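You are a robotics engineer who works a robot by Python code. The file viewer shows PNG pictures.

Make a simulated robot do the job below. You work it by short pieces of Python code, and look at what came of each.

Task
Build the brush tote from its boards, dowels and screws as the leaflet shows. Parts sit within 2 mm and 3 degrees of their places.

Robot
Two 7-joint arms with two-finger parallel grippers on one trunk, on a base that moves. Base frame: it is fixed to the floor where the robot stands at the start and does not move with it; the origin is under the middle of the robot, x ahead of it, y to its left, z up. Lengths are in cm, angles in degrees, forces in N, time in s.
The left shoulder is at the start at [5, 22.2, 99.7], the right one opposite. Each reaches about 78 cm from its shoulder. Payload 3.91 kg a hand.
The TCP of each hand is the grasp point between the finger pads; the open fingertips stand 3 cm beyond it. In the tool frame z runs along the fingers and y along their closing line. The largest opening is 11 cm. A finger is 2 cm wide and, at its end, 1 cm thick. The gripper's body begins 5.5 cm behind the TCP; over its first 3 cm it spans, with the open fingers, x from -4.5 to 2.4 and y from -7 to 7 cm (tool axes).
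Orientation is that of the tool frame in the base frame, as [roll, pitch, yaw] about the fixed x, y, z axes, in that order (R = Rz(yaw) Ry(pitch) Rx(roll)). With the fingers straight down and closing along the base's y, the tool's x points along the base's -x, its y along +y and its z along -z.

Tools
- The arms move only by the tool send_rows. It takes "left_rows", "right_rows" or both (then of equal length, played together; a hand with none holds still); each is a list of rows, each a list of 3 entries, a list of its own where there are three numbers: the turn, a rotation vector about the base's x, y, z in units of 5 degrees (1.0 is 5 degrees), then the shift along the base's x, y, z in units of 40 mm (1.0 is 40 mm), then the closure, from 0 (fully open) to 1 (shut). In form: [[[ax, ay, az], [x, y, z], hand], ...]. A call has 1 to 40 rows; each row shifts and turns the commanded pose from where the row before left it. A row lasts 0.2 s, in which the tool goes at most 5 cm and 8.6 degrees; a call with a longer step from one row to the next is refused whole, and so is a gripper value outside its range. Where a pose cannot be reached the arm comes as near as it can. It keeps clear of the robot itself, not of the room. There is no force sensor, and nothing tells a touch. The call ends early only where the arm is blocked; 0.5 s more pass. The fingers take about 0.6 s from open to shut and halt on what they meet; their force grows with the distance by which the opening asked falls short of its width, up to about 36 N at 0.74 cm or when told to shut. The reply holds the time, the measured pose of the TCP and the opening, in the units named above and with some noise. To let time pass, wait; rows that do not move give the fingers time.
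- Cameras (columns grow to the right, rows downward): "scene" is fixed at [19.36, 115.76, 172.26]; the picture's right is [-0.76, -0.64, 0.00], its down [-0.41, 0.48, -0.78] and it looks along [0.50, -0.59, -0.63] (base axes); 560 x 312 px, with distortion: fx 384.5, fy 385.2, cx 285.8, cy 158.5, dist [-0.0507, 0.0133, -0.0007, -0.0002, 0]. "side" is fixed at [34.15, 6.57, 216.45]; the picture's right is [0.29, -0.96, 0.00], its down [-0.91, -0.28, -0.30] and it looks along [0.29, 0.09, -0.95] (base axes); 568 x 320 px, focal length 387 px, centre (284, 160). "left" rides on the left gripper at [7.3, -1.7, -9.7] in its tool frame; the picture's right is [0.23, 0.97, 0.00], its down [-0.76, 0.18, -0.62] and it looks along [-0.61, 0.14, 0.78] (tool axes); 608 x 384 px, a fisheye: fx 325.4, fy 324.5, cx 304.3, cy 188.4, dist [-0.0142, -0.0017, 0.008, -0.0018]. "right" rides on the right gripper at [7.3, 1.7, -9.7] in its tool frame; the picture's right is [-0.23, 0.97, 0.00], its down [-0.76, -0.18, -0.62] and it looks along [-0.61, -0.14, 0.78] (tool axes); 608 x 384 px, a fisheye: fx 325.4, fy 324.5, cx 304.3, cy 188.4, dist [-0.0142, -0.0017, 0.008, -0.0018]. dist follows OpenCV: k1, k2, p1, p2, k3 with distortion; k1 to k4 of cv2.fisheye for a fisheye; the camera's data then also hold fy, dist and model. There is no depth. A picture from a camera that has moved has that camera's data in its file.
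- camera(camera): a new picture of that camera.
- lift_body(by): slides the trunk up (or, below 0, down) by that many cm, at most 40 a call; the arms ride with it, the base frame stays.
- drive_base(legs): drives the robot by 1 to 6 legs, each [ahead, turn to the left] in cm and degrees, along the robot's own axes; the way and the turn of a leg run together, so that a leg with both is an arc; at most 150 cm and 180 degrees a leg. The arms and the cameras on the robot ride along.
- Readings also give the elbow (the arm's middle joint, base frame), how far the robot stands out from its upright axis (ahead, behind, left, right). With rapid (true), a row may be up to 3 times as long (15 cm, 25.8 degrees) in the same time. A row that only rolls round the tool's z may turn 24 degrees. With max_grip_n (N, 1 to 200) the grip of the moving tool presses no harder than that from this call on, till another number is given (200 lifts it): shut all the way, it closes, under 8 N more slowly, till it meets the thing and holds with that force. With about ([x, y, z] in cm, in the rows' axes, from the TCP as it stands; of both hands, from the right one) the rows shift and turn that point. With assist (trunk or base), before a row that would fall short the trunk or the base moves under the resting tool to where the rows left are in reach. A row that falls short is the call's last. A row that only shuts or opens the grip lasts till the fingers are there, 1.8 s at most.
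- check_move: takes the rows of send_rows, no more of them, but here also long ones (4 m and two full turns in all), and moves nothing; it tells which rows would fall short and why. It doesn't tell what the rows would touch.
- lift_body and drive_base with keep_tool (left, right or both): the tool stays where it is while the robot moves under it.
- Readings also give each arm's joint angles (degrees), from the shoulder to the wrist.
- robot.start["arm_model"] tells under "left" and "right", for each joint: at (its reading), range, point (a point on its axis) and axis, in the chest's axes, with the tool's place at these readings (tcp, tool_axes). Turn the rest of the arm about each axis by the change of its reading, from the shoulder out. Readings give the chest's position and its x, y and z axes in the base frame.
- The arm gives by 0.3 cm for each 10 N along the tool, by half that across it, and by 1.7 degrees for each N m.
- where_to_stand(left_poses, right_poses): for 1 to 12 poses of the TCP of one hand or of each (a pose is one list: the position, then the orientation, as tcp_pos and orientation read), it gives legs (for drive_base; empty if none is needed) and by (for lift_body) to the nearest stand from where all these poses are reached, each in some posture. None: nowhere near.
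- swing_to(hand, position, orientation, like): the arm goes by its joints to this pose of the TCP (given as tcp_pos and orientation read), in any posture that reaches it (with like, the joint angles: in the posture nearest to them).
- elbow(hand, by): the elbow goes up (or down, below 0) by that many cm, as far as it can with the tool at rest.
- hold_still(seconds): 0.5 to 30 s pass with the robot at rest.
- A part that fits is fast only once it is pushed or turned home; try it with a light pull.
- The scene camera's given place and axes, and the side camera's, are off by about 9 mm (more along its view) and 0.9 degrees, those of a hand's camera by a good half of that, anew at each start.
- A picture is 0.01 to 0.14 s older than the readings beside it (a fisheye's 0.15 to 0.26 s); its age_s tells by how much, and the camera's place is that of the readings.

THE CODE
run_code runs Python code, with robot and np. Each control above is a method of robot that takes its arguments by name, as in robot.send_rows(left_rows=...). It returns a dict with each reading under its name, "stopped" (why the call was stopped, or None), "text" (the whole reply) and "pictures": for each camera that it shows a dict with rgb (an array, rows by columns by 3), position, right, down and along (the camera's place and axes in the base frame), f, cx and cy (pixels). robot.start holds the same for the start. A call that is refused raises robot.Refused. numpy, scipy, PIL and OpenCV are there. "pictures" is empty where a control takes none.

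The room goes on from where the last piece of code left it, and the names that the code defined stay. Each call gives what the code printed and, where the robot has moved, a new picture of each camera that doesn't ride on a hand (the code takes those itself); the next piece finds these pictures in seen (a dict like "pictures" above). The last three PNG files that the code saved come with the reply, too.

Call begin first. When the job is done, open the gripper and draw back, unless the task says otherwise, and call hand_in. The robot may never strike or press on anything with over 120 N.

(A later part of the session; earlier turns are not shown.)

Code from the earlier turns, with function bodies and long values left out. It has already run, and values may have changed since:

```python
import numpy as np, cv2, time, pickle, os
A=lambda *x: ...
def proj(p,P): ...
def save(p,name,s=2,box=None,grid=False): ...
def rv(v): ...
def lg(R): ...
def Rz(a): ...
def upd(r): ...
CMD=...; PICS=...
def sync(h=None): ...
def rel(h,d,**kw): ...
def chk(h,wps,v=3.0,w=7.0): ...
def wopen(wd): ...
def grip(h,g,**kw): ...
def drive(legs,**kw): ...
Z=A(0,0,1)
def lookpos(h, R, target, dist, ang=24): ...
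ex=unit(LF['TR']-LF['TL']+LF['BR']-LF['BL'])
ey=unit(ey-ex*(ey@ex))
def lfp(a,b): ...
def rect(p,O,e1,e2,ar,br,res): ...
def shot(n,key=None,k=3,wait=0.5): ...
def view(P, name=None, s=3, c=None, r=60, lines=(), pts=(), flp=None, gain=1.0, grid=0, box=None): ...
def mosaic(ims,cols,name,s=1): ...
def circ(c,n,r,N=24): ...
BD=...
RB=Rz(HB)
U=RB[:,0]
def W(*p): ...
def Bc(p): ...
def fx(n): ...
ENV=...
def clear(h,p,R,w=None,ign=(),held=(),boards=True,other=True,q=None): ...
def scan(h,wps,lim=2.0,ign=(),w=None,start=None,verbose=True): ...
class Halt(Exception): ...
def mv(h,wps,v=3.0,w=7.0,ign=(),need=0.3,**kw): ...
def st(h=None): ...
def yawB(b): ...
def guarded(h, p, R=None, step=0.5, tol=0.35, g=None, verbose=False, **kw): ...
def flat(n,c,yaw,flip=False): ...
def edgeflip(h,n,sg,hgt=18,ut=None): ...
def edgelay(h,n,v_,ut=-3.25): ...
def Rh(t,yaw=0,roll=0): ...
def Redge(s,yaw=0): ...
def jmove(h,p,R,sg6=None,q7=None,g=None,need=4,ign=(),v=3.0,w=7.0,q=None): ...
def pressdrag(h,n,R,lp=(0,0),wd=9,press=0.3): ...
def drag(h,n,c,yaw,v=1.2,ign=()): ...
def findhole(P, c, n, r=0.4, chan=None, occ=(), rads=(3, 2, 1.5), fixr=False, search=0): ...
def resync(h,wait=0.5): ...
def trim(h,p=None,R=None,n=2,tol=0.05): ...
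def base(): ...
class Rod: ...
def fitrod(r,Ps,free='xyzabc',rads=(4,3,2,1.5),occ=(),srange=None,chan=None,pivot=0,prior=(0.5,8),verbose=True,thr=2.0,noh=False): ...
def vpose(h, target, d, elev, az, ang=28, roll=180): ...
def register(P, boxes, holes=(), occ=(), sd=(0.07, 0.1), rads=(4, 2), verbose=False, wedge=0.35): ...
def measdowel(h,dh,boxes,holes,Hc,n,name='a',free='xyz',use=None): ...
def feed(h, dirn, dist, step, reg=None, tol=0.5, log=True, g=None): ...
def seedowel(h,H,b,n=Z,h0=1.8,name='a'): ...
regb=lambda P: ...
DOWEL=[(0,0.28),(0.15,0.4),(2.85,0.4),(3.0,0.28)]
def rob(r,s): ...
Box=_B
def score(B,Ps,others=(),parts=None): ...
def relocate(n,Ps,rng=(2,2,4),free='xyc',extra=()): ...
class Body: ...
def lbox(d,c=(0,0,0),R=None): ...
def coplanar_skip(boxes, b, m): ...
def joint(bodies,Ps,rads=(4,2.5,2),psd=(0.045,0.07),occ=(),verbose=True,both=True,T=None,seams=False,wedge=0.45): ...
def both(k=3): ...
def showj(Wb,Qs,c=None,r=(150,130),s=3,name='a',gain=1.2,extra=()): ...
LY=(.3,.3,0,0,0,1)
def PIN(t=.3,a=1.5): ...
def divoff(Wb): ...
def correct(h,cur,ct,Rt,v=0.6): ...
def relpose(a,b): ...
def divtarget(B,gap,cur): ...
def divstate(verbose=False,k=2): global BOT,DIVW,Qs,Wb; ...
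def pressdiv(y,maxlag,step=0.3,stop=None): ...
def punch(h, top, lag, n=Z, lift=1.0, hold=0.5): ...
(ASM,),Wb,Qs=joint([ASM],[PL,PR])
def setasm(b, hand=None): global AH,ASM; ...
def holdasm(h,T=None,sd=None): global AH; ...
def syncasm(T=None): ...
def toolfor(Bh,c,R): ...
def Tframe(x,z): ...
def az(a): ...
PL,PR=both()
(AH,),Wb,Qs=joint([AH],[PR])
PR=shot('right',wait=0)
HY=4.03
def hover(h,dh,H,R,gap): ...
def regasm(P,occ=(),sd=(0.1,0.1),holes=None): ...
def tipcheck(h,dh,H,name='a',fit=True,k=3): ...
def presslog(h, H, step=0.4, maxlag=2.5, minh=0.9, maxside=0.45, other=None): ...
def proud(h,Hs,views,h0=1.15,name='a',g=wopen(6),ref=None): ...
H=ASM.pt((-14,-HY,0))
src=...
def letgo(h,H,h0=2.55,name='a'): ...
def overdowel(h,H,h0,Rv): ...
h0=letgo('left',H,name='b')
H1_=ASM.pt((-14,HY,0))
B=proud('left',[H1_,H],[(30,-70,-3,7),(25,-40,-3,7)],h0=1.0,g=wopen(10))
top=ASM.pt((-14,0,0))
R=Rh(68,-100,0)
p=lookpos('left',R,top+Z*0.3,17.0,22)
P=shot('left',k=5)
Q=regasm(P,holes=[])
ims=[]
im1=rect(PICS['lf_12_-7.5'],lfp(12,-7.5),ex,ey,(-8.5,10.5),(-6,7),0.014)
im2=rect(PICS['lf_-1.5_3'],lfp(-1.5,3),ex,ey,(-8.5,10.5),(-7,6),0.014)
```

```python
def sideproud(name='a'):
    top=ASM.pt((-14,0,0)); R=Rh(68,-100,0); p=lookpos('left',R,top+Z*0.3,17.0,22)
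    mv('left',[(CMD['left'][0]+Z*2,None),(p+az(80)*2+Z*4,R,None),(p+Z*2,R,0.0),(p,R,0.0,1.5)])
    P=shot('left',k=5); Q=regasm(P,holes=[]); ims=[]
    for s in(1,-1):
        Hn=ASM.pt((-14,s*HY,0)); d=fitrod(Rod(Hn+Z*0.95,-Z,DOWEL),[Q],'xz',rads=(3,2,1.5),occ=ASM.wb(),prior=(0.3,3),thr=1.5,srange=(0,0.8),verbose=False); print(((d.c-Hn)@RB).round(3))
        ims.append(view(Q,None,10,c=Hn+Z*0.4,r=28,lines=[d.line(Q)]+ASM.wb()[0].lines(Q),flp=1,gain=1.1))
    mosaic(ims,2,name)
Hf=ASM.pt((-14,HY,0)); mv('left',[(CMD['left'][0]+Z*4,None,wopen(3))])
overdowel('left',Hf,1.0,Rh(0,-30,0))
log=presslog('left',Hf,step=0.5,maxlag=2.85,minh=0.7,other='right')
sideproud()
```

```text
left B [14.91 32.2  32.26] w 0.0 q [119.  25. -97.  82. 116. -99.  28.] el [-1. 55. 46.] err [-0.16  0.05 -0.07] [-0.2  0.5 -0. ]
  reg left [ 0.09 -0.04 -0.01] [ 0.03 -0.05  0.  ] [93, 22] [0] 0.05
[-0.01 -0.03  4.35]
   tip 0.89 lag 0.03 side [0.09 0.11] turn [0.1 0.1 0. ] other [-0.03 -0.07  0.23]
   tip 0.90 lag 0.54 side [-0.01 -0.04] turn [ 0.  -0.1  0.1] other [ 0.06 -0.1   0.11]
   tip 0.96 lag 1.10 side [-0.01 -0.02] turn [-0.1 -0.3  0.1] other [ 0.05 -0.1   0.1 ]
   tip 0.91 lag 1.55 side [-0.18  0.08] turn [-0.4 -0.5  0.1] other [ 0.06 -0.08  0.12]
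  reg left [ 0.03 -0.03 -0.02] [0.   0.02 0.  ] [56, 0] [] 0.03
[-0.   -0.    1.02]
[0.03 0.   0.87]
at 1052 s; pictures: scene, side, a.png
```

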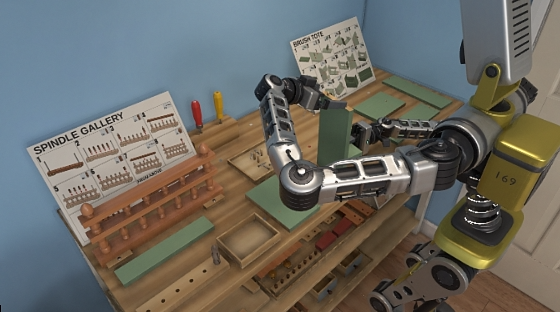

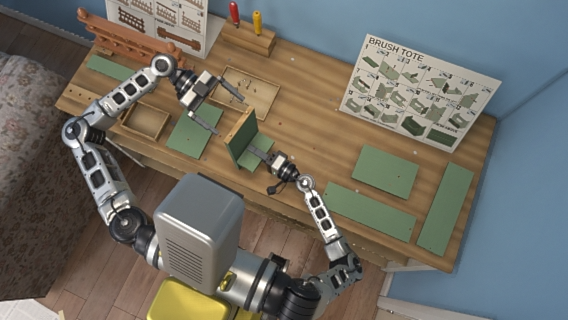

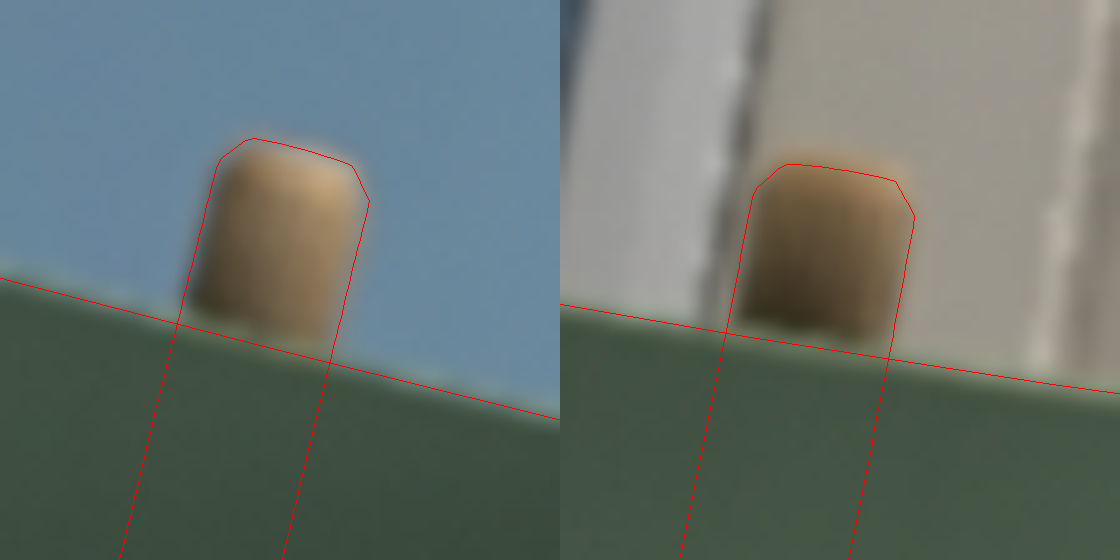

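```python
src=open('lib24.py').read().replace("other=None):","other=None,stall=True):").replace("; stall=0","").replace("if len(log)>3 and","if stall and len(log)>3 and")
open('lib24.py','w').write(src); exec(src)
mv('left',[(CMD['left'][0]+Z*4,None,wopen(3))])
overdowel('left',Hf,1.0,Rh(0,-30,0))
log=presslog('left',Hf,step=0.45,maxlag=2.95,minh=0.62,other='right',stall=False)
sideproud()
```

```text
left B [15.17 32.1  32.34] w 0.0 q [ 121.   25. -100.   83.  117.  -97.   27.] el [-1. 55. 47.] err [ 0.1  -0.04  0.01] [ 0.  -0.1 -0.2]
  reg left [ 0.04 -0.06 -0.04] [-0.02 -0.01 -0.06] [92, 23] [0] 0.05
[ 0.08 -0.1   4.29]
   tip 1.00 lag 0.08 side [ 0.05 -0.08] turn [-0.1 -0.  -0. ] other [-0.05  0.01  0.06]
   tip 0.90 lag 0.44 side [-0.02 -0.04] turn [ 0.1 -0.1  0.1] other [-0.05 -0.    0.06]
   tip 0.91 lag 0.89 side [-0.04 -0.01] turn [-0.  -0.2 -0. ] other [-0.04 -0.04  0.05]
   tip 0.90 lag 1.34 side [ 0.05 -0.16] turn [-0.1 -0.7  0.1] other [-0.12  0.02  0.11]
   tip 0.86 lag 1.74 side [ 0.09 -0.11] turn [-0.3 -0.8 -0.1] other [-0.12  0.03  0.13]
   tip 0.99 lag 2.33 side [-0.18 -0.1 ] turn [-0.3 -0.8 -0. ] other [-0.11  0.03  0.13]
   tip 0.85 lag 2.63 side [-0.24 -0.04] turn [-0.4 -1.  -0.1] other [-0.11  0.    0.12]
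!! STOPPED hold_still stopped (left hand): the arm was blocked; the commanded pose is now the measured one
   tip 0.70 lag 2.93 side [-0.03 -0.15] turn [-0.5 -1.3 -0.2] other [ 0.15 -0.05  0.17]
  reg left [-0.1   0.08 -0.04] [ 0.02  0.05 -0.01] [72, 0] [] 0.04
[0.01 0.   0.93]
[0.06 0.01 0.81]
at 1076 s; pictures: scene, side, a.png
```

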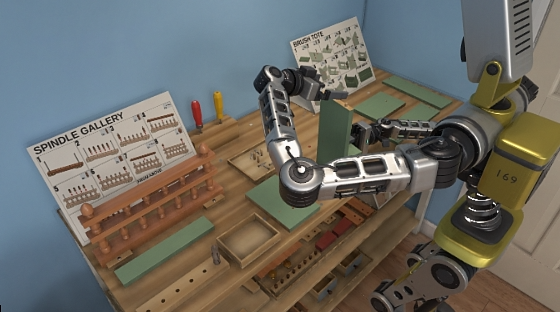

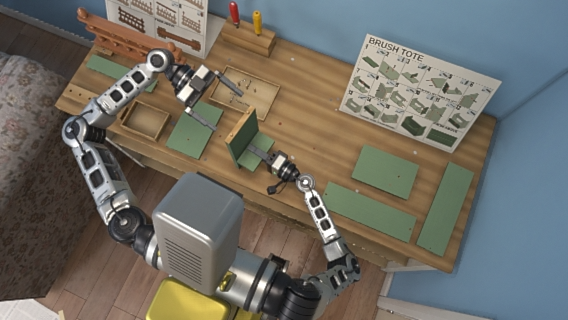

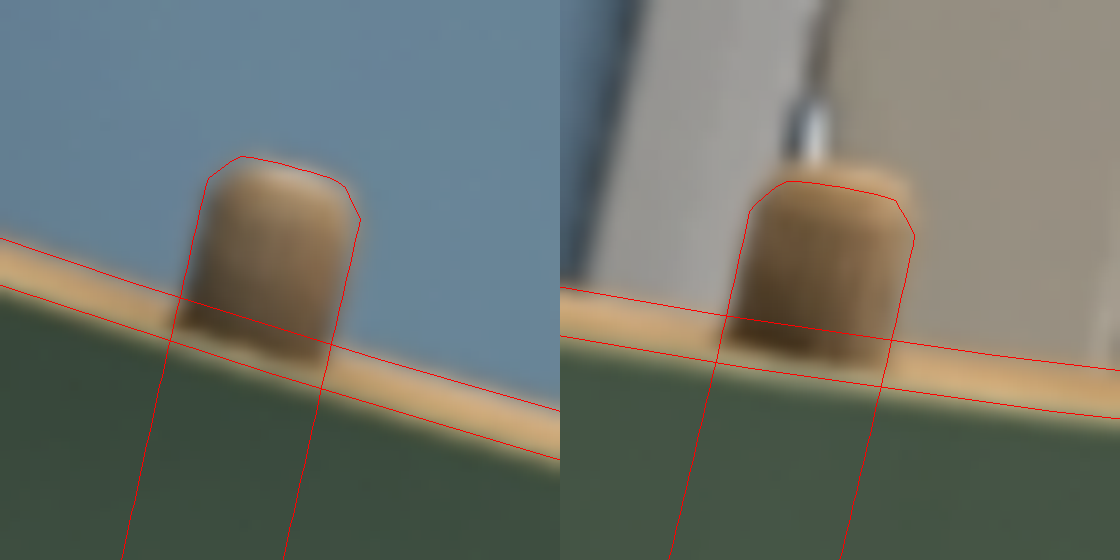

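```python
src='''
def call(fn,**kw):
    r=getattr(robot,fn)(**kw); upd(r)
    if r.get('stopped'):
        print('!! STOPPED',fn,r['stopped'])
        if fn=='hold_still':
            for h in('left','right'):
                if h+' hand' in r['stopped']: sync(h)
    return r
'''
open('lib27.py','w').write(src); exec(src)
resync('left'); st()
PR_=0.9
ASM.rods=[(Rod((-14-PR_,s*HY,0),(1,0,0),DOWEL),(0,PR_-0.05)) for s in(1,-1)]; ASM.holes=[]
mv('left',[(CMD['left'][0]+az(80)*6,None),(W(16,56,22),Rh(10,0,0),wopen(9))])
AH=Body(AH.c,AH.R,ASM.boxes,ASM.rods,[],PIN(.15,1),'right'); syncasm()
p,R=CMD['right']; mv('right',[(p+Z*1.5,None,None,0.7),(p+Z*6,None),(W(16,0,17),Rz(-30)@R)],need=-0.2); syncasm(); st('right')
P=shot('left'); relocate('endA',[P,fx('side'),fx('scene')]); view(P,'a',2.5,flp=1,lines=BD['endA'].lines(P)+ENV['tray'].lines(P)); print(BD['endA'])
```

```text
left B [11.8  37.95 34.38] w 10.97 q [ 84.  59. -66.  94. 150. -76. -64.] el [-9. 69. 32.] err [-0.07  0.06  0.  ] [-0.  -0.   0.1]
right B [10.37 28.71  9.17] w 1.58 q [  24.   23.  -50.   96.  -63.   32. -172.] el [-13. -11.   8.] err [ 0.25 -0.14  0.06] [ 0.7  0.  -0.1]
  near: held:bottom/table 1.4@0
right B [16.33 -0.16 16.78] w 1.58 q [   1.   48.   -5.  110.  -56.   33. -160.] el [-24. -22.  13.] err [ 0.33 -0.16 -0.22] [0.8 0.2 0.1]
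endA B [12.22 54.3   0.8 ] yaw 0.19 moved [-0.   -0.15  0.  ] 0.35 score [174 172 174 174 172 174]
Box(c=[73.14 52.77 86.8 ], rv=[ 0.    0.   -5.66], d=[20.  13.   1.6])
at 1085 s; pictures: scene, side, a.png
```

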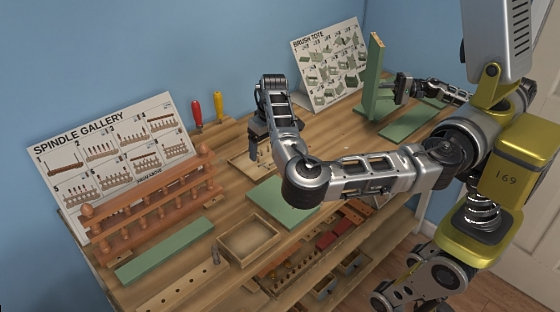

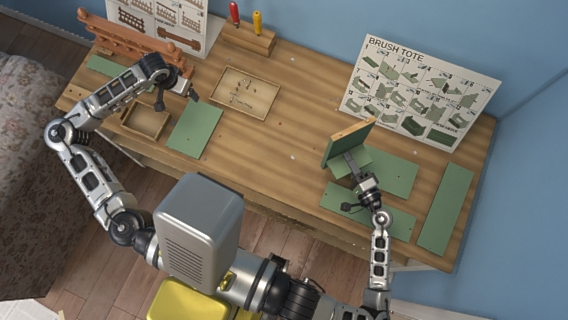

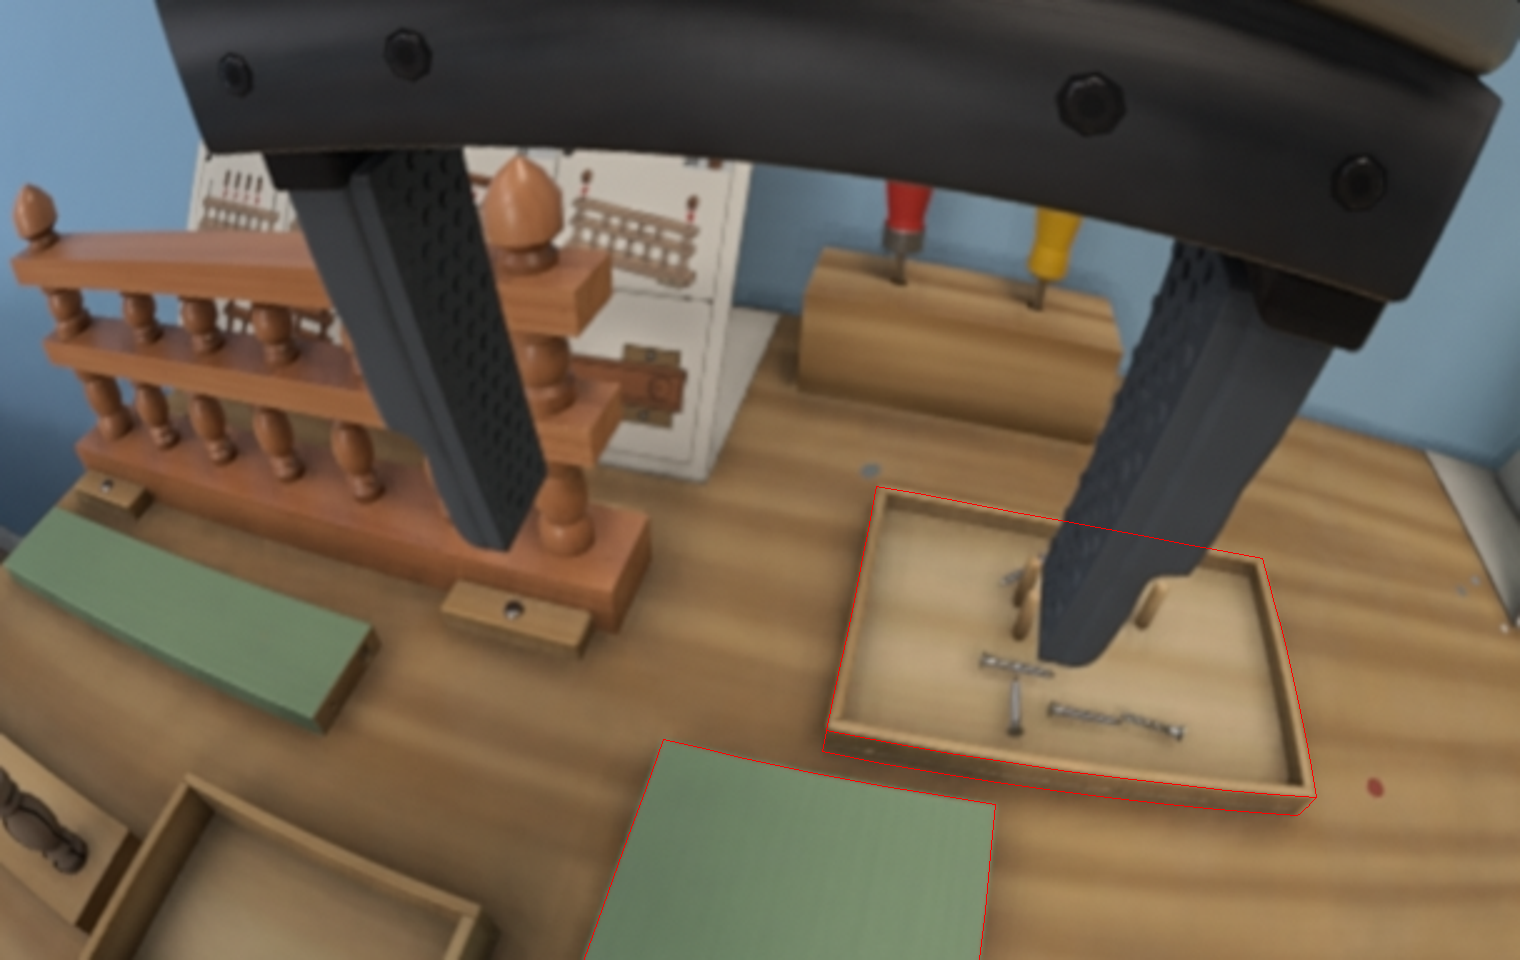

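```python
pressdrag('left','endA',Rh(0,0,0),lp=(3.0,0),wd=9,press=0.3)
drag('left','endA',(4.0,54.0),0.0,v=0.9)
```

```text
near: fing/endA 1.5@1
endA B [12.34 54.36  0.8 ] yaw -0.21 moved [0.12 0.06 0.  ] -0.40 score [106 106 106 106 106  99]
  contact: step 7/9 lag [0.1, 0.01, 0.04, 0.06, 0.06, 0.15, 0.36]
left B [15.16 54.33  4.63] w 8.96 q [ 84.  59. -99.  94.  86. -77.  35.] el [-9. 69. 30.] err [-0.05  0.03  0.26] [ 0.   0.1 -0.1]
endA B [ 4.96 54.09  0.8 ] yaw -0.14 moved [0.96 0.09 0.  ] -0.14 score [131 125 125 125 125 110]
left B [ 6.89 53.95  4.61] w 8.95 q [ 83.  72. -99. 114.  81. -77.  44.] el [-14.  72.  31.] err [ 0.01 -0.    0.24] [ 0.  -0.2 -0.3]
at 1095 s; pictures: scene, side
```

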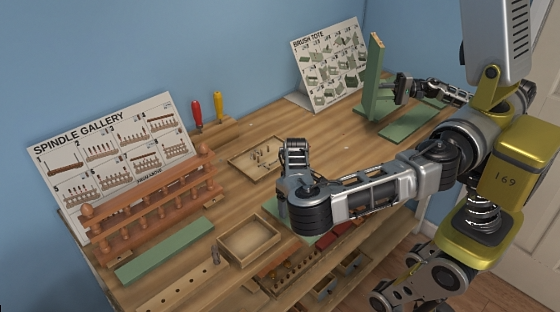

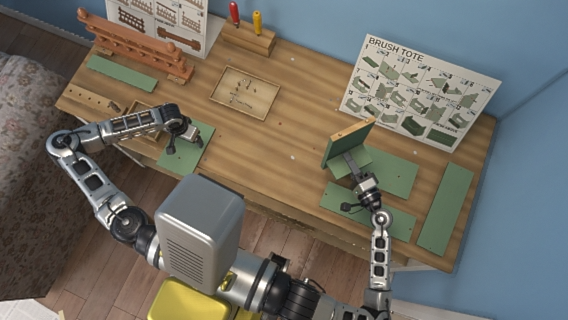

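```python
rel('left',(0,0,1.0),v=0.7); rel('left',(0,0,12)); P=shot('left'); relocate('endA',[P,fx('side'),fx('scene')])
drive([[-22,0]]); resync('left'); resync('right',0); syncasm(); print(base())
b=BD['endA']; vA=Bc(b.c)[1]; R=Redge(1,yawB(b))
jmove('left',W(-12,vA,12),R,sg6=-1,q7=20,g=wopen(5),need=3); st('left')
mv('left',[(W(-11,vA,0.8),R)]); trim('left'); P=shot('left'); relocate('endA',[P,fx('side'),fx('scene')]); view(P,'a',2,lines=BD['endA'].lines(P)+ENV['table'].lines(P)); st('left')
```

```text
endA B [ 4.83 54.1   0.8 ] yaw -0.22 moved [-0.13  0.01  0.  ] -0.07 score [173 174 172 172 134 135]
base [5.14, 27.31, -6.0] [49.6, 29.3, 56.5, 51.4]
(array([-52.77,  21.95]), np.float64(-0.06753911335864671))
left B [-12.21  54.11  12.05] w 4.96 q [  66.   83. -119.  130.  -59.  -67.   38.] el [-43.  74.  30.] err [-0.21  0.    0.05] [ 0.   0.2 -0.1]
endA B [ 4.8 53.9  0.8] yaw -0.05 moved [-0.03 -0.2   0.  ] 0.17 score [216 216 215 216 216 216]
left B [-11.11  54.24   0.9 ] w 4.96 q [  55.   65. -122.  108.  -64.  -78.   51.] el [-37.  70.  24.] err [-0.11  0.14  0.1 ] [ 0.   0.3 -0.3]
at 1108 s; pictures: scene, side, a.png
```

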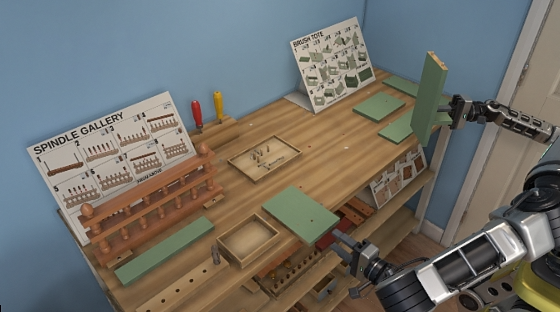

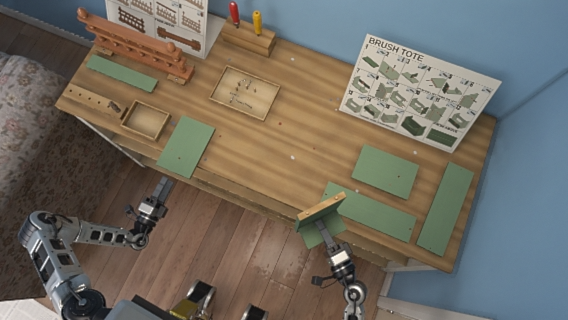

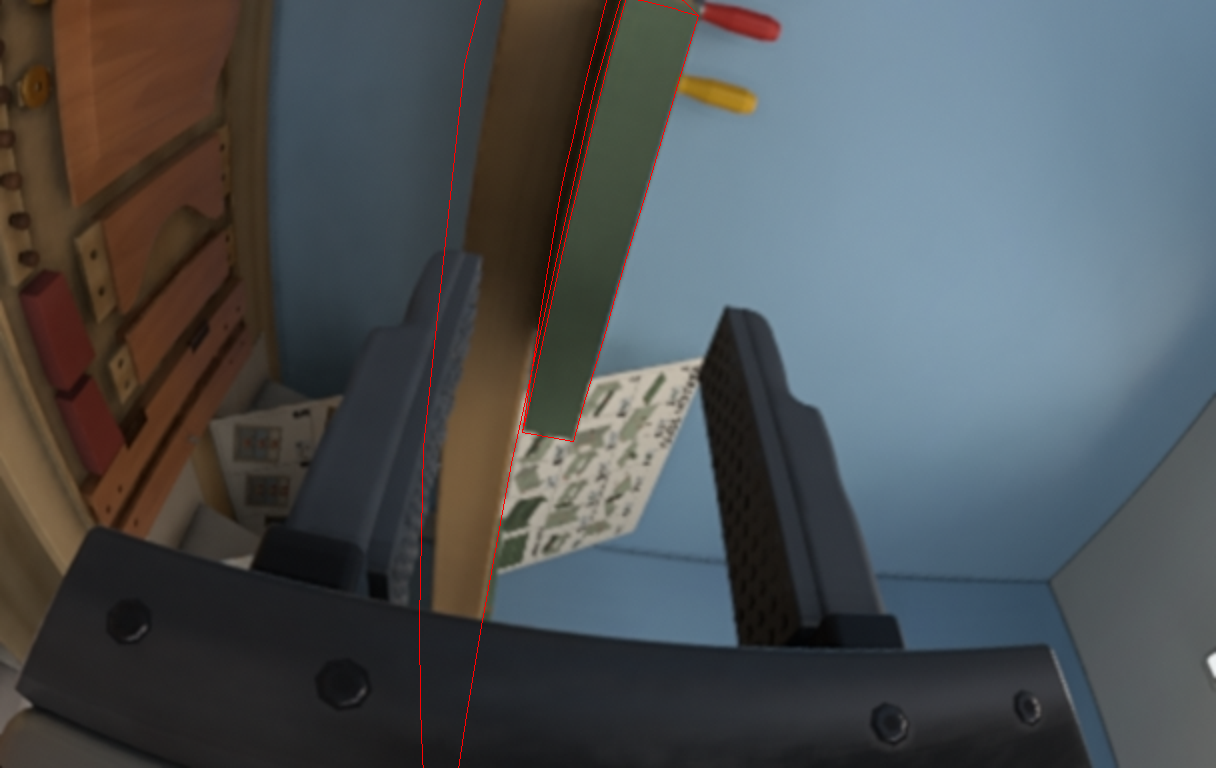

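```python
vA=Bc(BD['endA'].c)[1]
mv('left',[(W(-6,vA,0.8),R,None,1.5)]); guarded('left',W(-3.45,vA,0.8),step=0.9,verbose=True); trim('left',n=1)
pE,Bh=edgeflip('left','endA',1,hgt=13)
P=shot('left'); view(P,'a',2)
```

```text
near: fing/endA 1.7@0
  lag [0.11, -0.02, -0.08]
w 1.58
Box(c=[0.03 0.   8.25], rv=[-69.36 -69.16 -69.16], d=[20.  13.   1.6])
  near: fing/table 1.2@0, held:endA/table 2.0@0
left B [-0.32 53.89 13.8 ] w 1.58 q [  75.   70. -113.  113.  -45.  -58.   38.] el [-36.  71.  29.] err [ 0.13 -0.02  0.  ] [-0.2 -0.3  0.4]
left B [-0.61 53.83 13.66] w 1.58 q [  84.   68. -124.  114.  -43.  -59. -140.] el [-35.  71.  30.] err [-0.16 -0.08 -0.14] [0.3 0.5 0.1]
at 1121 s; pictures: scene, side, a.png
```

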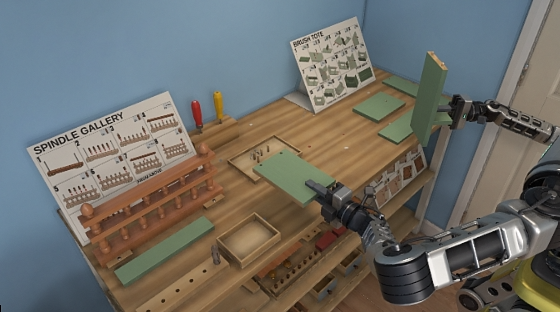

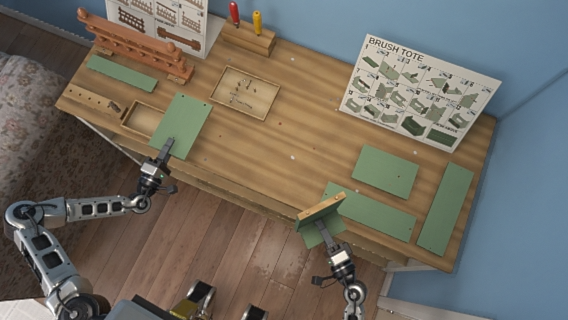

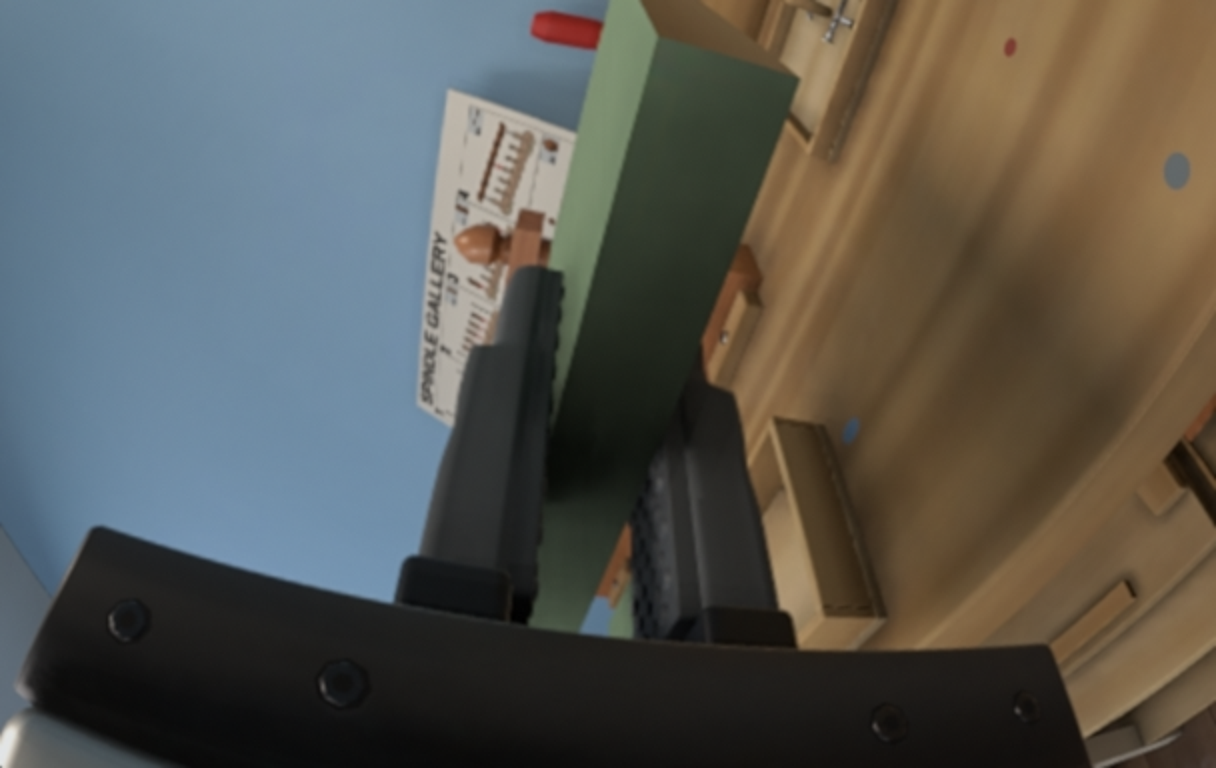

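```python
mv('left',[(W(-3.45,25.5,8),None)],v=2.5); st('left')
edgelay('left','endA',25.5,ut=-3.45)
mv('left',[(CMD['left'][0]-U*6.5,None,None,1.5)],need=0.2); P=shot('left'); relocate('endA',[P,fx('side'),fx('scene')]); st('left')
```

```text
left B [-3.6  25.53  7.93] w 1.58 q [  66.   18. -114.  102.  -30.  -94. -157.] el [-22.  52.  20.] err [-0.15  0.03 -0.07] [ 0.1  0.2 -0.2]
  near: fing/table 0.5@1, held:endA/table 0.6@1
  lag [-0.04, -0.06]
left B [-3.57 25.49  0.84] w 1.58 q [  58.   14. -117.   88.  -34.  -91. -149.] el [-23.  50.  17.] err [-0.12 -0.01 -0.01] [ 0.1  0.2 -0.2]
  near: fing/endA 1.6@0
endA B [ 4.82 25.44  0.8 ] yaw -0.63 moved [ 0.13 -0.11  0.  ] -0.01 score [317 313 317 317 317 317]
left B [-10.03  25.42   0.86] w 4.98 q [  56.   15. -121.   98.  -37. -102. -152.] el [-24.  50.  15.] err [-0.08 -0.08  0.01] [ 0.1  0.2 -0.2]
at 1130 s; pictures: scene, side
```

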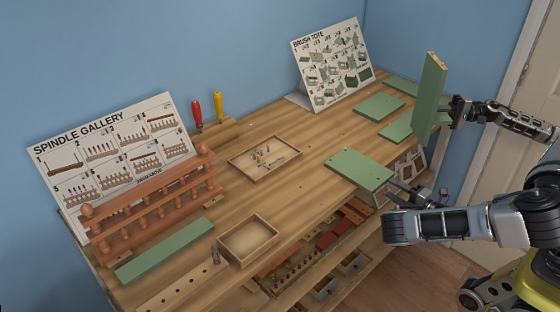

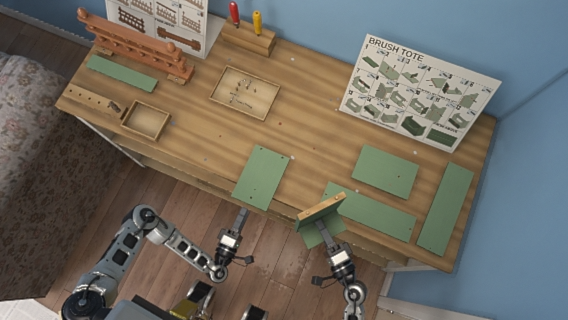

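```python
vA=Bc(BD['endA'].c)[1]; R=CMD['left'][1]
mv('left',[(W(-9.5,vA,1.75),R,1.0)],need=0.5); trim('left',n=1)
mv('left',[(W(-8.3,vA,1.75),R,1.0,0.6),(W(-1.1,vA,1.75),R,1.0,0.8)],ign=('endA',),need=0.1); st('left')
BD['endA']=flat('endA',(11.8,vA),yawB(BD['endA']),True)
mv('left',[(W(-4,vA,1.75),R,None,1.0),(W(-5,vA+3,14),R,wopen(9))],need=0.1)
jmove('left',W(-8,40,22),Rh(25,-30,0),sg6=-1,need=3); st('left')
drive([[22,0]]); resync('left'); resync('right',0); syncasm(); print(base()); st()
P=shot('left'); relocate('endA',[P,fx('side'),fx('scene')],(3,3,8)); view(P,'a',2,flp=1,lines=BD['endA'].lines(P));
```

```text
near: fing/endA 1.4@0
  near: fing/table 0.9@1
left B [-1.08 25.43  1.74] w 0.02 q [  60.   14. -116.   86.  -33.  -88. -149.] el [-23.  50.  17.] err [ 0.02 -0.   -0.01] [-0.3 -0.1  0.1]
  near: fing/table 0.8@0, fing/endA 1.4@0
left B [-8.12 40.03 22.05] w 9.0 q [  53.   36.  -28.  118.   62. -113.   22.] el [-27.  61.  19.] err [-0.12  0.03  0.05] [-0.   0.1  0. ]
base [26.81, 25.12, -5.9] [49.8, 29.3, 46.0, 51.5]
(array([-30.73,  21.99]), np.float64(-0.20609113781003818))
left B [13.94 39.97 22.03] w 9.0 q [  52.   36.  -28.  119.   62. -113.   22.] el [-5. 61. 19.] err [0.04 0.05 0.07] [0. 0. 0.]
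right B [16.21 -0.03 16.69] w 1.58 q [   1.   48.   -5.  110.  -57.   33. -160.] el [-24. -22.  13.] err [-0.    0.01 -0.09] [-0.   0.1  0. ]
endA B [11.96 25.39  0.8 ] yaw 0.13 moved [ 0.16 -0.05  0.  ] 0.76 score [252 252 255 255 255 253]
at 1148 s; pictures: scene, side, a.png
```

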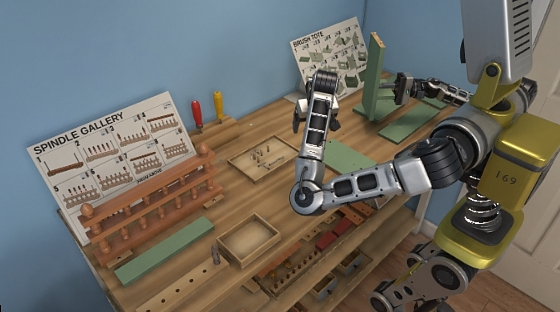

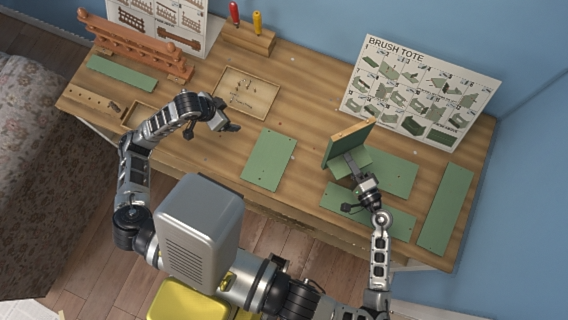

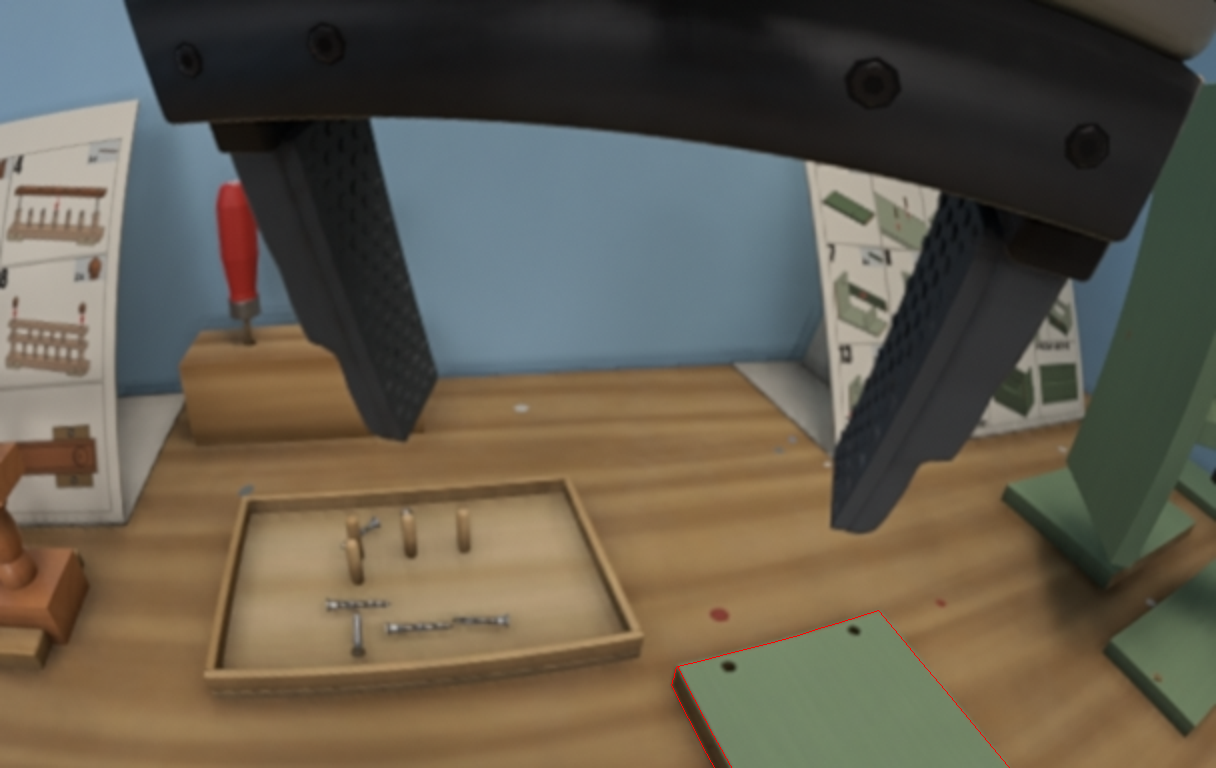

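```python
b=BD['endA']; Re=Tframe(Z,-az(yawB(b))); EA=Body(b.c-Re@A(-14.8,0,9.2),Re,[lbox((1.6,13,20),(-14.8,0,9.2))],sd=LY)
Ps=[]
for tg,t,yw,d in[((-14,0,2),5,-20,19),((-14,0,9),5,-70,22),((-14,0,16),0,-50,19),((-14,0,16),0,10,20)]:
    R=Rh(t,yw,0); p=lookpos('left',R,EA.pt(tg),d,24); mv('left',[(p,R,0.0)]); Ps.append(shot('left'))
# pivot of the fit at the board itself
E0=Body(b.c,Re,[lbox((1.6,13,20))],sd=LY); (E1,),Wb,Qs=joint([E0],Ps); EA=Body(E1.c-E1.R@A(-14.8,0,9.2),E1.R,EA.boxes,sd=LY)
ims=[]
for Q in Qs:
    out=[]
    for (y,z,r,srch) in[(HY,0,.4,0),(-HY,0,.4,0),(0,17.2,.4,14),(0,14.5,.22,12)]:
        c=EA.pt((-14,y,z)); uv=proj(Q,c)[0]
        if not(20<uv[0]<588 and 20<uv[1]<364): continue
        try: h_=findhole(Q,c,Z,r,search=srch)
        except Exception as e_: h_=None
        if h_: out.append((EA.loc(h_[0])[1:].round(2).tolist(),round(h_[1],2),h_[2]))
    print(out)
showj(Wb,Qs,c=None,s=1.5)
```

```text
body 0 d [-0.05 -0.    0.    0.    0.   -0.17] sd [0.02 0.02 0.   0.   0.   0.05] n [79, 120, 156, 193]
  pics [array([ 0.04, -0.06, -0.13, -0.02, -0.03, -0.01]), array([-0.05, -0.  , -0.09,  0.02,  0.03, -0.04]), array([ 0.01,  0.06, -0.16,  0.05,  0.03,  0.05]), array([ 0.  ,  0.  , -0.11, -0.03, -0.04,  0.02])] score 226
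[([4.0, 0.01], np.float64(0.37), 28), ([-4.0, -0.0], np.float64(0.37), 28)]
[([4.0, -0.01], np.float64(0.36), 28), ([-4.0, 0.02], np.float64(0.34), 28), ([-0.01, 17.0], np.float64(0.37), 28), ([-0.01, 14.0], np.float64(0.18), 28)]
[([-4.01, 0.02], np.float64(0.33), 28), ([-0.01, 17.0], np.float64(0.37), 28), ([-0.01, 14.0], np.float64(0.19), 28)]
[([3.99, -0.01], np.float64(0.34), 28), ([-4.0, 0.01], np.float64(0.34), 28), ([0.01, 16.99], np.float64(0.37), 28), ([-0.0, 14.0], np.float64(0.17), 28)]
at 1158 s; pictures: scene, side, a.png
```

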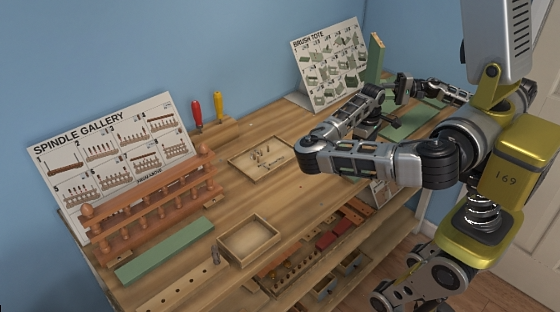

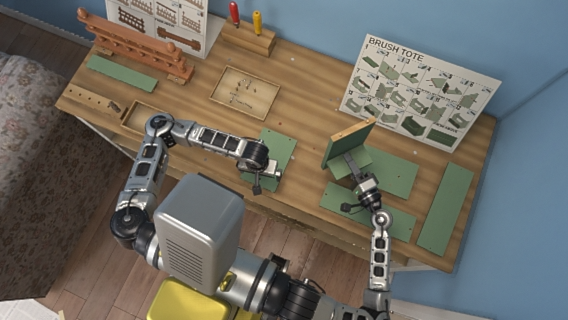

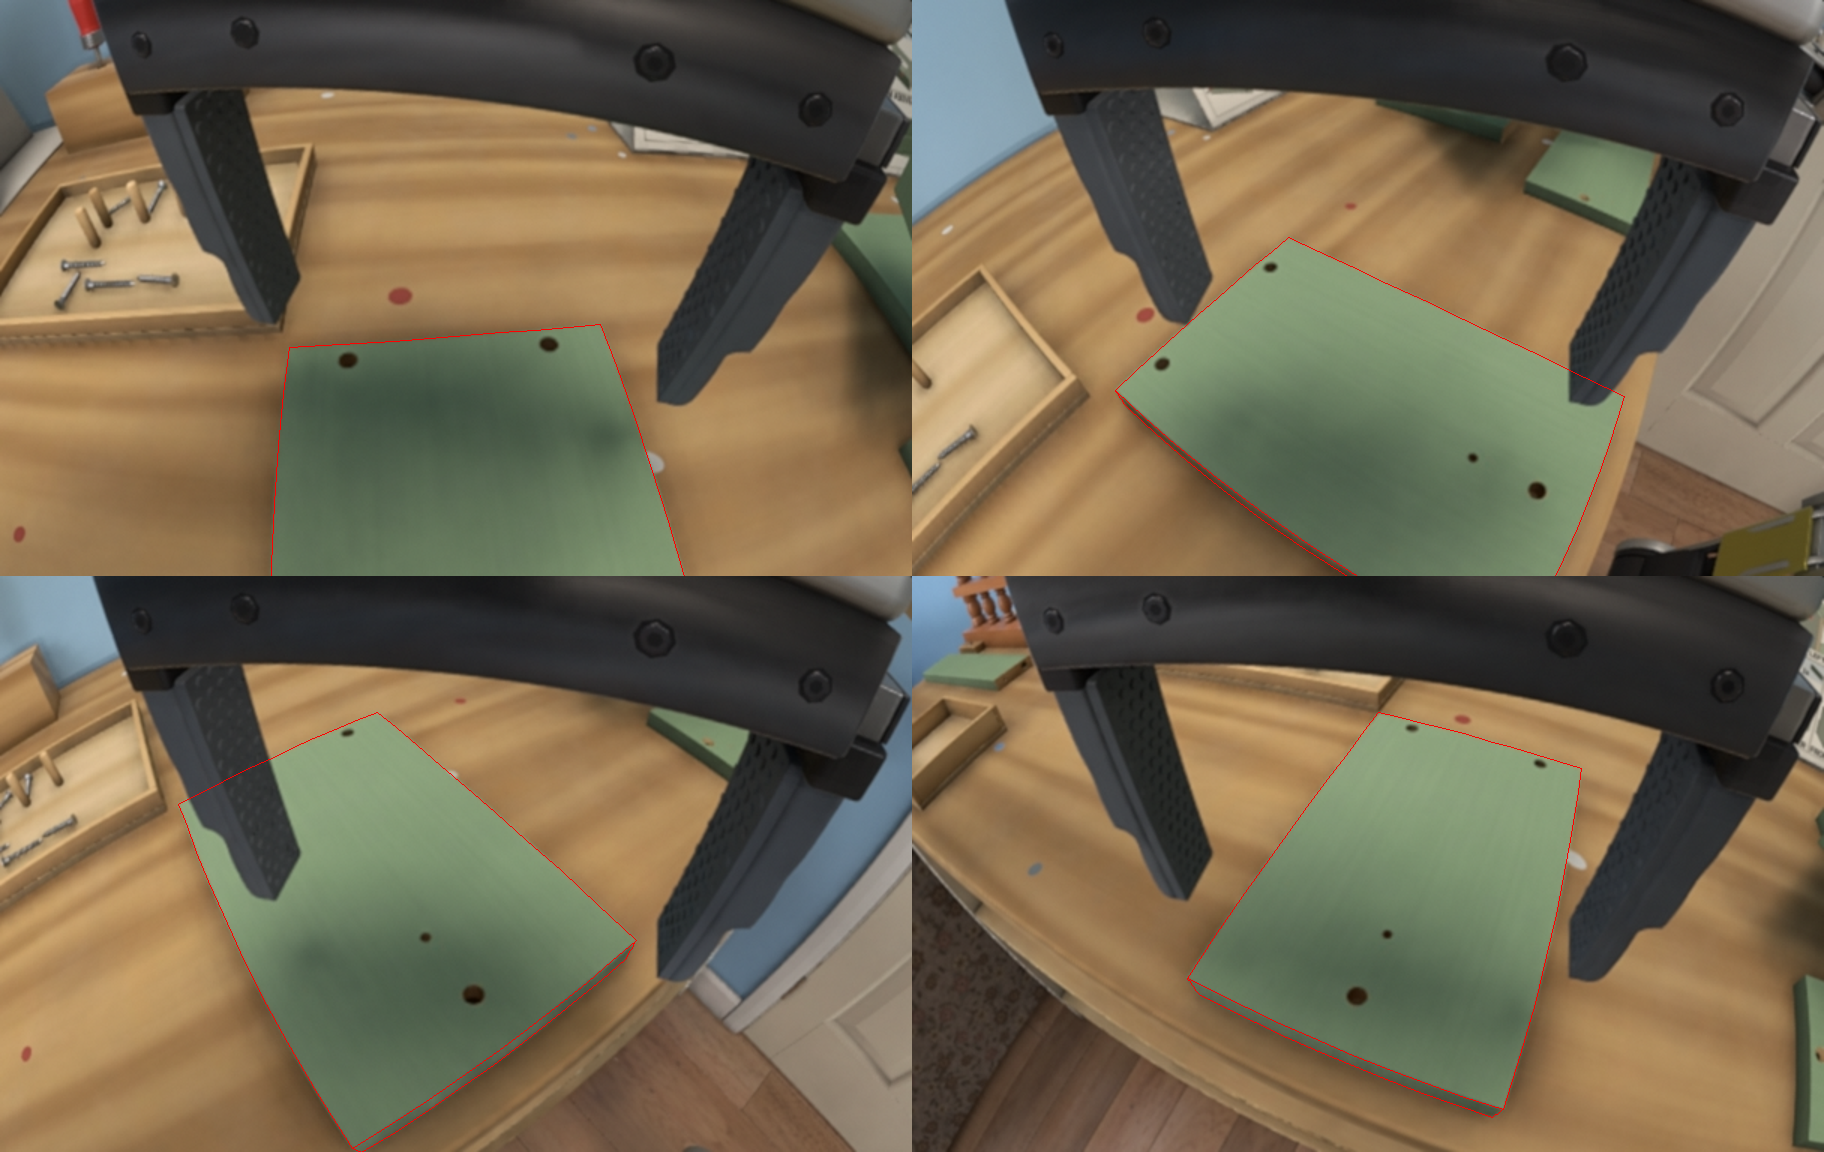

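```python
HY=4.01; ZD=17.0; ZS=14.0
EA.holes=[(A(-14,s*HY,0),A(1,0,0),0.37) for s in(1,-1)]+[(A(-14,0,ZD),A(1,0,0),0.37),(A(-14,0,ZS),A(1,0,0),0.19)]
BD['endA']=EA.wb()[0]
mv('left',[(W(12,52,20),Rh(35,-60,0))])
AH.rods=[(Rod((-14-PR_,s*HY,0),(1,0,0),DOWEL),(0,PR_-0.05)) for s in(1,-1)]
p5,R5=toolfor(AH,EA.c,EA.R); print(Bc(p5),(R5.T@RB).round(2))
p0,R0=CMD['right']; pa=W(16,6,29); Ra=Rz(-15)@R0; ax=Ra[:,2]
for sg in(1,-1):
    wps=[(pa,Ra,None)]+[(pa,rv(ax*sg*a)@Ra,None) for a in(60,120,180)]+[(p5+Z*7,R5,None),(p5+Z*3,R5,None)]
    print(sg,chk('right',wps)[:300]); print(scan('right',wps))
```

```text
[16.87 25.24 20.37] [[-0. -1. -0.]
 [ 0.  0. -1.]
 [ 1. -0.  0.]]
1 every row is in reach
3.0000000000000115
-1 right hand would fall short: row 4, 5, 6 (row 4: joint 5, 7 at its end (1 is at the shoulder); short by 0.1 cm and 39.0 degrees; another posture of the arm reaches the last pose; with assist the robot looks for a place from which the rows are in reach)
3.0000000000000115
at 1160 s; pictures: scene, side
```

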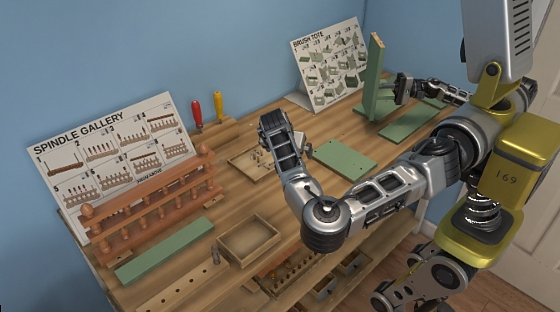

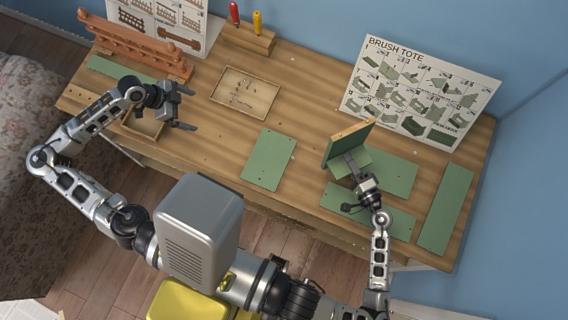

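```python
wps=[(pa,Ra,None)]+[(pa,rv(ax*a)@Ra,None) for a in(60,120,180)]+[(p5+Z*7,R5,None),(p5+Z*3,R5,None,1.5)]
mv('right',wps,v=2.5,w=6); st('right'); syncasm()
Rl=Rh(42,-60,0); pl=lookpos('left',Rl,EA.pt((-13.2,0,0)),21.5,22)
mv('left',[(pl+az(120)*4+Z*2,Rl,0.0),(pl,Rl,0.0,1.5)],need=1.0); st('left')
PL,PR=both(); AH.sd=A(.2,.05,.2,.3,1,.3); EAc=Body(BD['endA'].c,EA.R,[lbox((1.6,13,20))],[],[(c-A(-14.8,0,9.2),n,r) for c,n,r in EA.holes],sd=(.1,.1,0,0,0,.3))
(EAc,AH),Wb,Qs=joint([EAc,AH],[PL,PR]); showj(Wb,Qs,c=None,s=1.6); print(AH.c,lg(AH.R@np.round(AH.R).T))
```

```text
right B [16.82 25.21 23.4 ] w 1.58 q [ 38.   3. -64. 112. -44. -84. -31.] el [-7.  0. 10.] err [-0.06 -0.03  0.03] [-0.2  0.2 -0.1]
  near: body/other4 -0.5@1, fing/bottom 1.0@1, body/bottom 1.7@1
Traceback (most recent call last):
  File "code146", line 5, in <module>
    mv('left',[(pl+az(120)*4+Z*2,Rl,0.0),(pl,Rl,0.0,1.5)],need=1.0); st('left')
    ~~^^^^^^^^^^^^^^^^^^^^^^^^^^^^^^^^^^^^^^^^^^^^^^^^^^^^^^^^^^^^^
Halt: clearance -0.5
at 1171 s; pictures: scene, side
```

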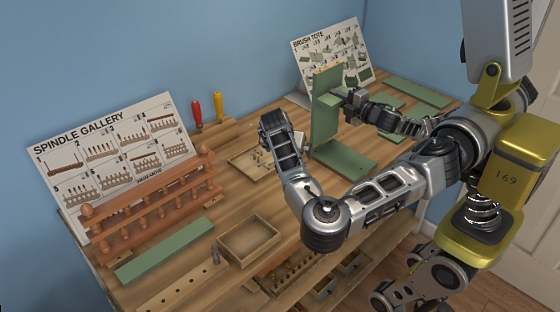

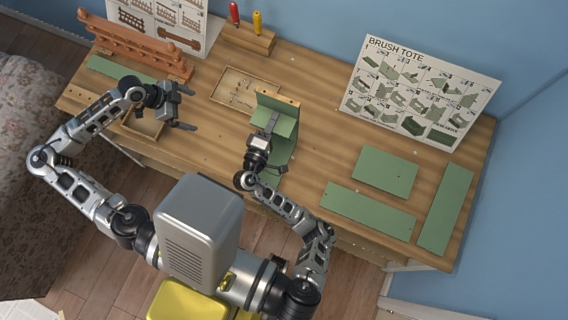

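```python
tg=EA.pt((-13.2,0,0)); keep=CMD['right']; CMD['right']=(p5,R5); syncasm()
for t in(42,50):
  for a_ in(-60,-70,-80):
    for d in(21.5,24):
        Rl=Rh(t,a_,0); pl=lookpos('left',Rl,tg,d,20); c=clear('left',pl,Rl,11); k=min(c,key=c.get); print('r0',t,a_,d,k,round(c[k],1),Bc(pl).round(1))
for el,an in((30,18),(35,22)):
  for a_ in(-50,-65):
    for d in(20,23):
        pl,Rl=vpose('left',tg,d,el,a_,an); c=clear('left',pl,Rl,11); k=min(c,key=c.get); print('r180',el,a_,d,k,round(c[k],1),Bc(pl).round(1))
CMD['right']=keep; syncasm()
```

```text
r0 42 -60 21.5 ('body', 'other4') -1.0 [17.1 31.1 10.1]
r0 42 -60 24 ('body', 'other4') -0.2 [15.8 32.9 11.3]
r0 42 -70 21.5 ('body', 'other4') 0.0 [18.2 31.7 10.1]
r0 42 -70 24 ('body', 'div') 1.7 [17.2 33.7 11.3]
r0 42 -80 21.5 ('body', 'bottom') 0.8 [19.3 32.1 10.1]
r0 42 -80 24 ('body', 'div') 2.4 [18.7 34.2 11.3]
r0 50 -60 21.5 ('body', 'other4') -0.3 [16.6 32.   9.1]
r0 50 -60 24 ('body', 'other4') 1.6 [15.2 33.9  9.9]
r0 50 -70 21.5 ('body', 'other4') 1.6 [17.9 32.7  9.1]
r0 50 -70 24 ('fing', 'bottom') 2.3 [16.8 34.8  9.9]
r0 50 -80 21.5 ('body', 'bottom') 2.8 [19.2 33.1  9.1]
r0 50 -80 24 ('fing', 'bottom') 3.0 [18.5 35.4  9.9]
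r180 30 -50 20 ('body', 'table') -0.1 [13.9 32.9  3.3]
r180 30 -50 23 ('body', 'table') 1.4 [12.2 34.9  4.8]
r180 30 -65 20 ('body', 'table') -0.1 [16.1 34.6  3.3]
r180 30 -65 23 ('body', 'table') 1.4 [15.  36.9  4.8]
r180 35 -50 20 ('body', 'endA') -0.1 [14.4 32.4  4.7]
r180 35 -50 23 ('body', 'endA') 2.3 [12.8 34.2  6.4]
r180 35 -65 20 ('fing', 'endA') 1.3 [16.5 33.9  4.7]
r180 35 -65 23 ('fing', 'endA') 3.0 [15.4 36.1  6.4]
at 1171 s; pictures: none, as the robot has not moved
```

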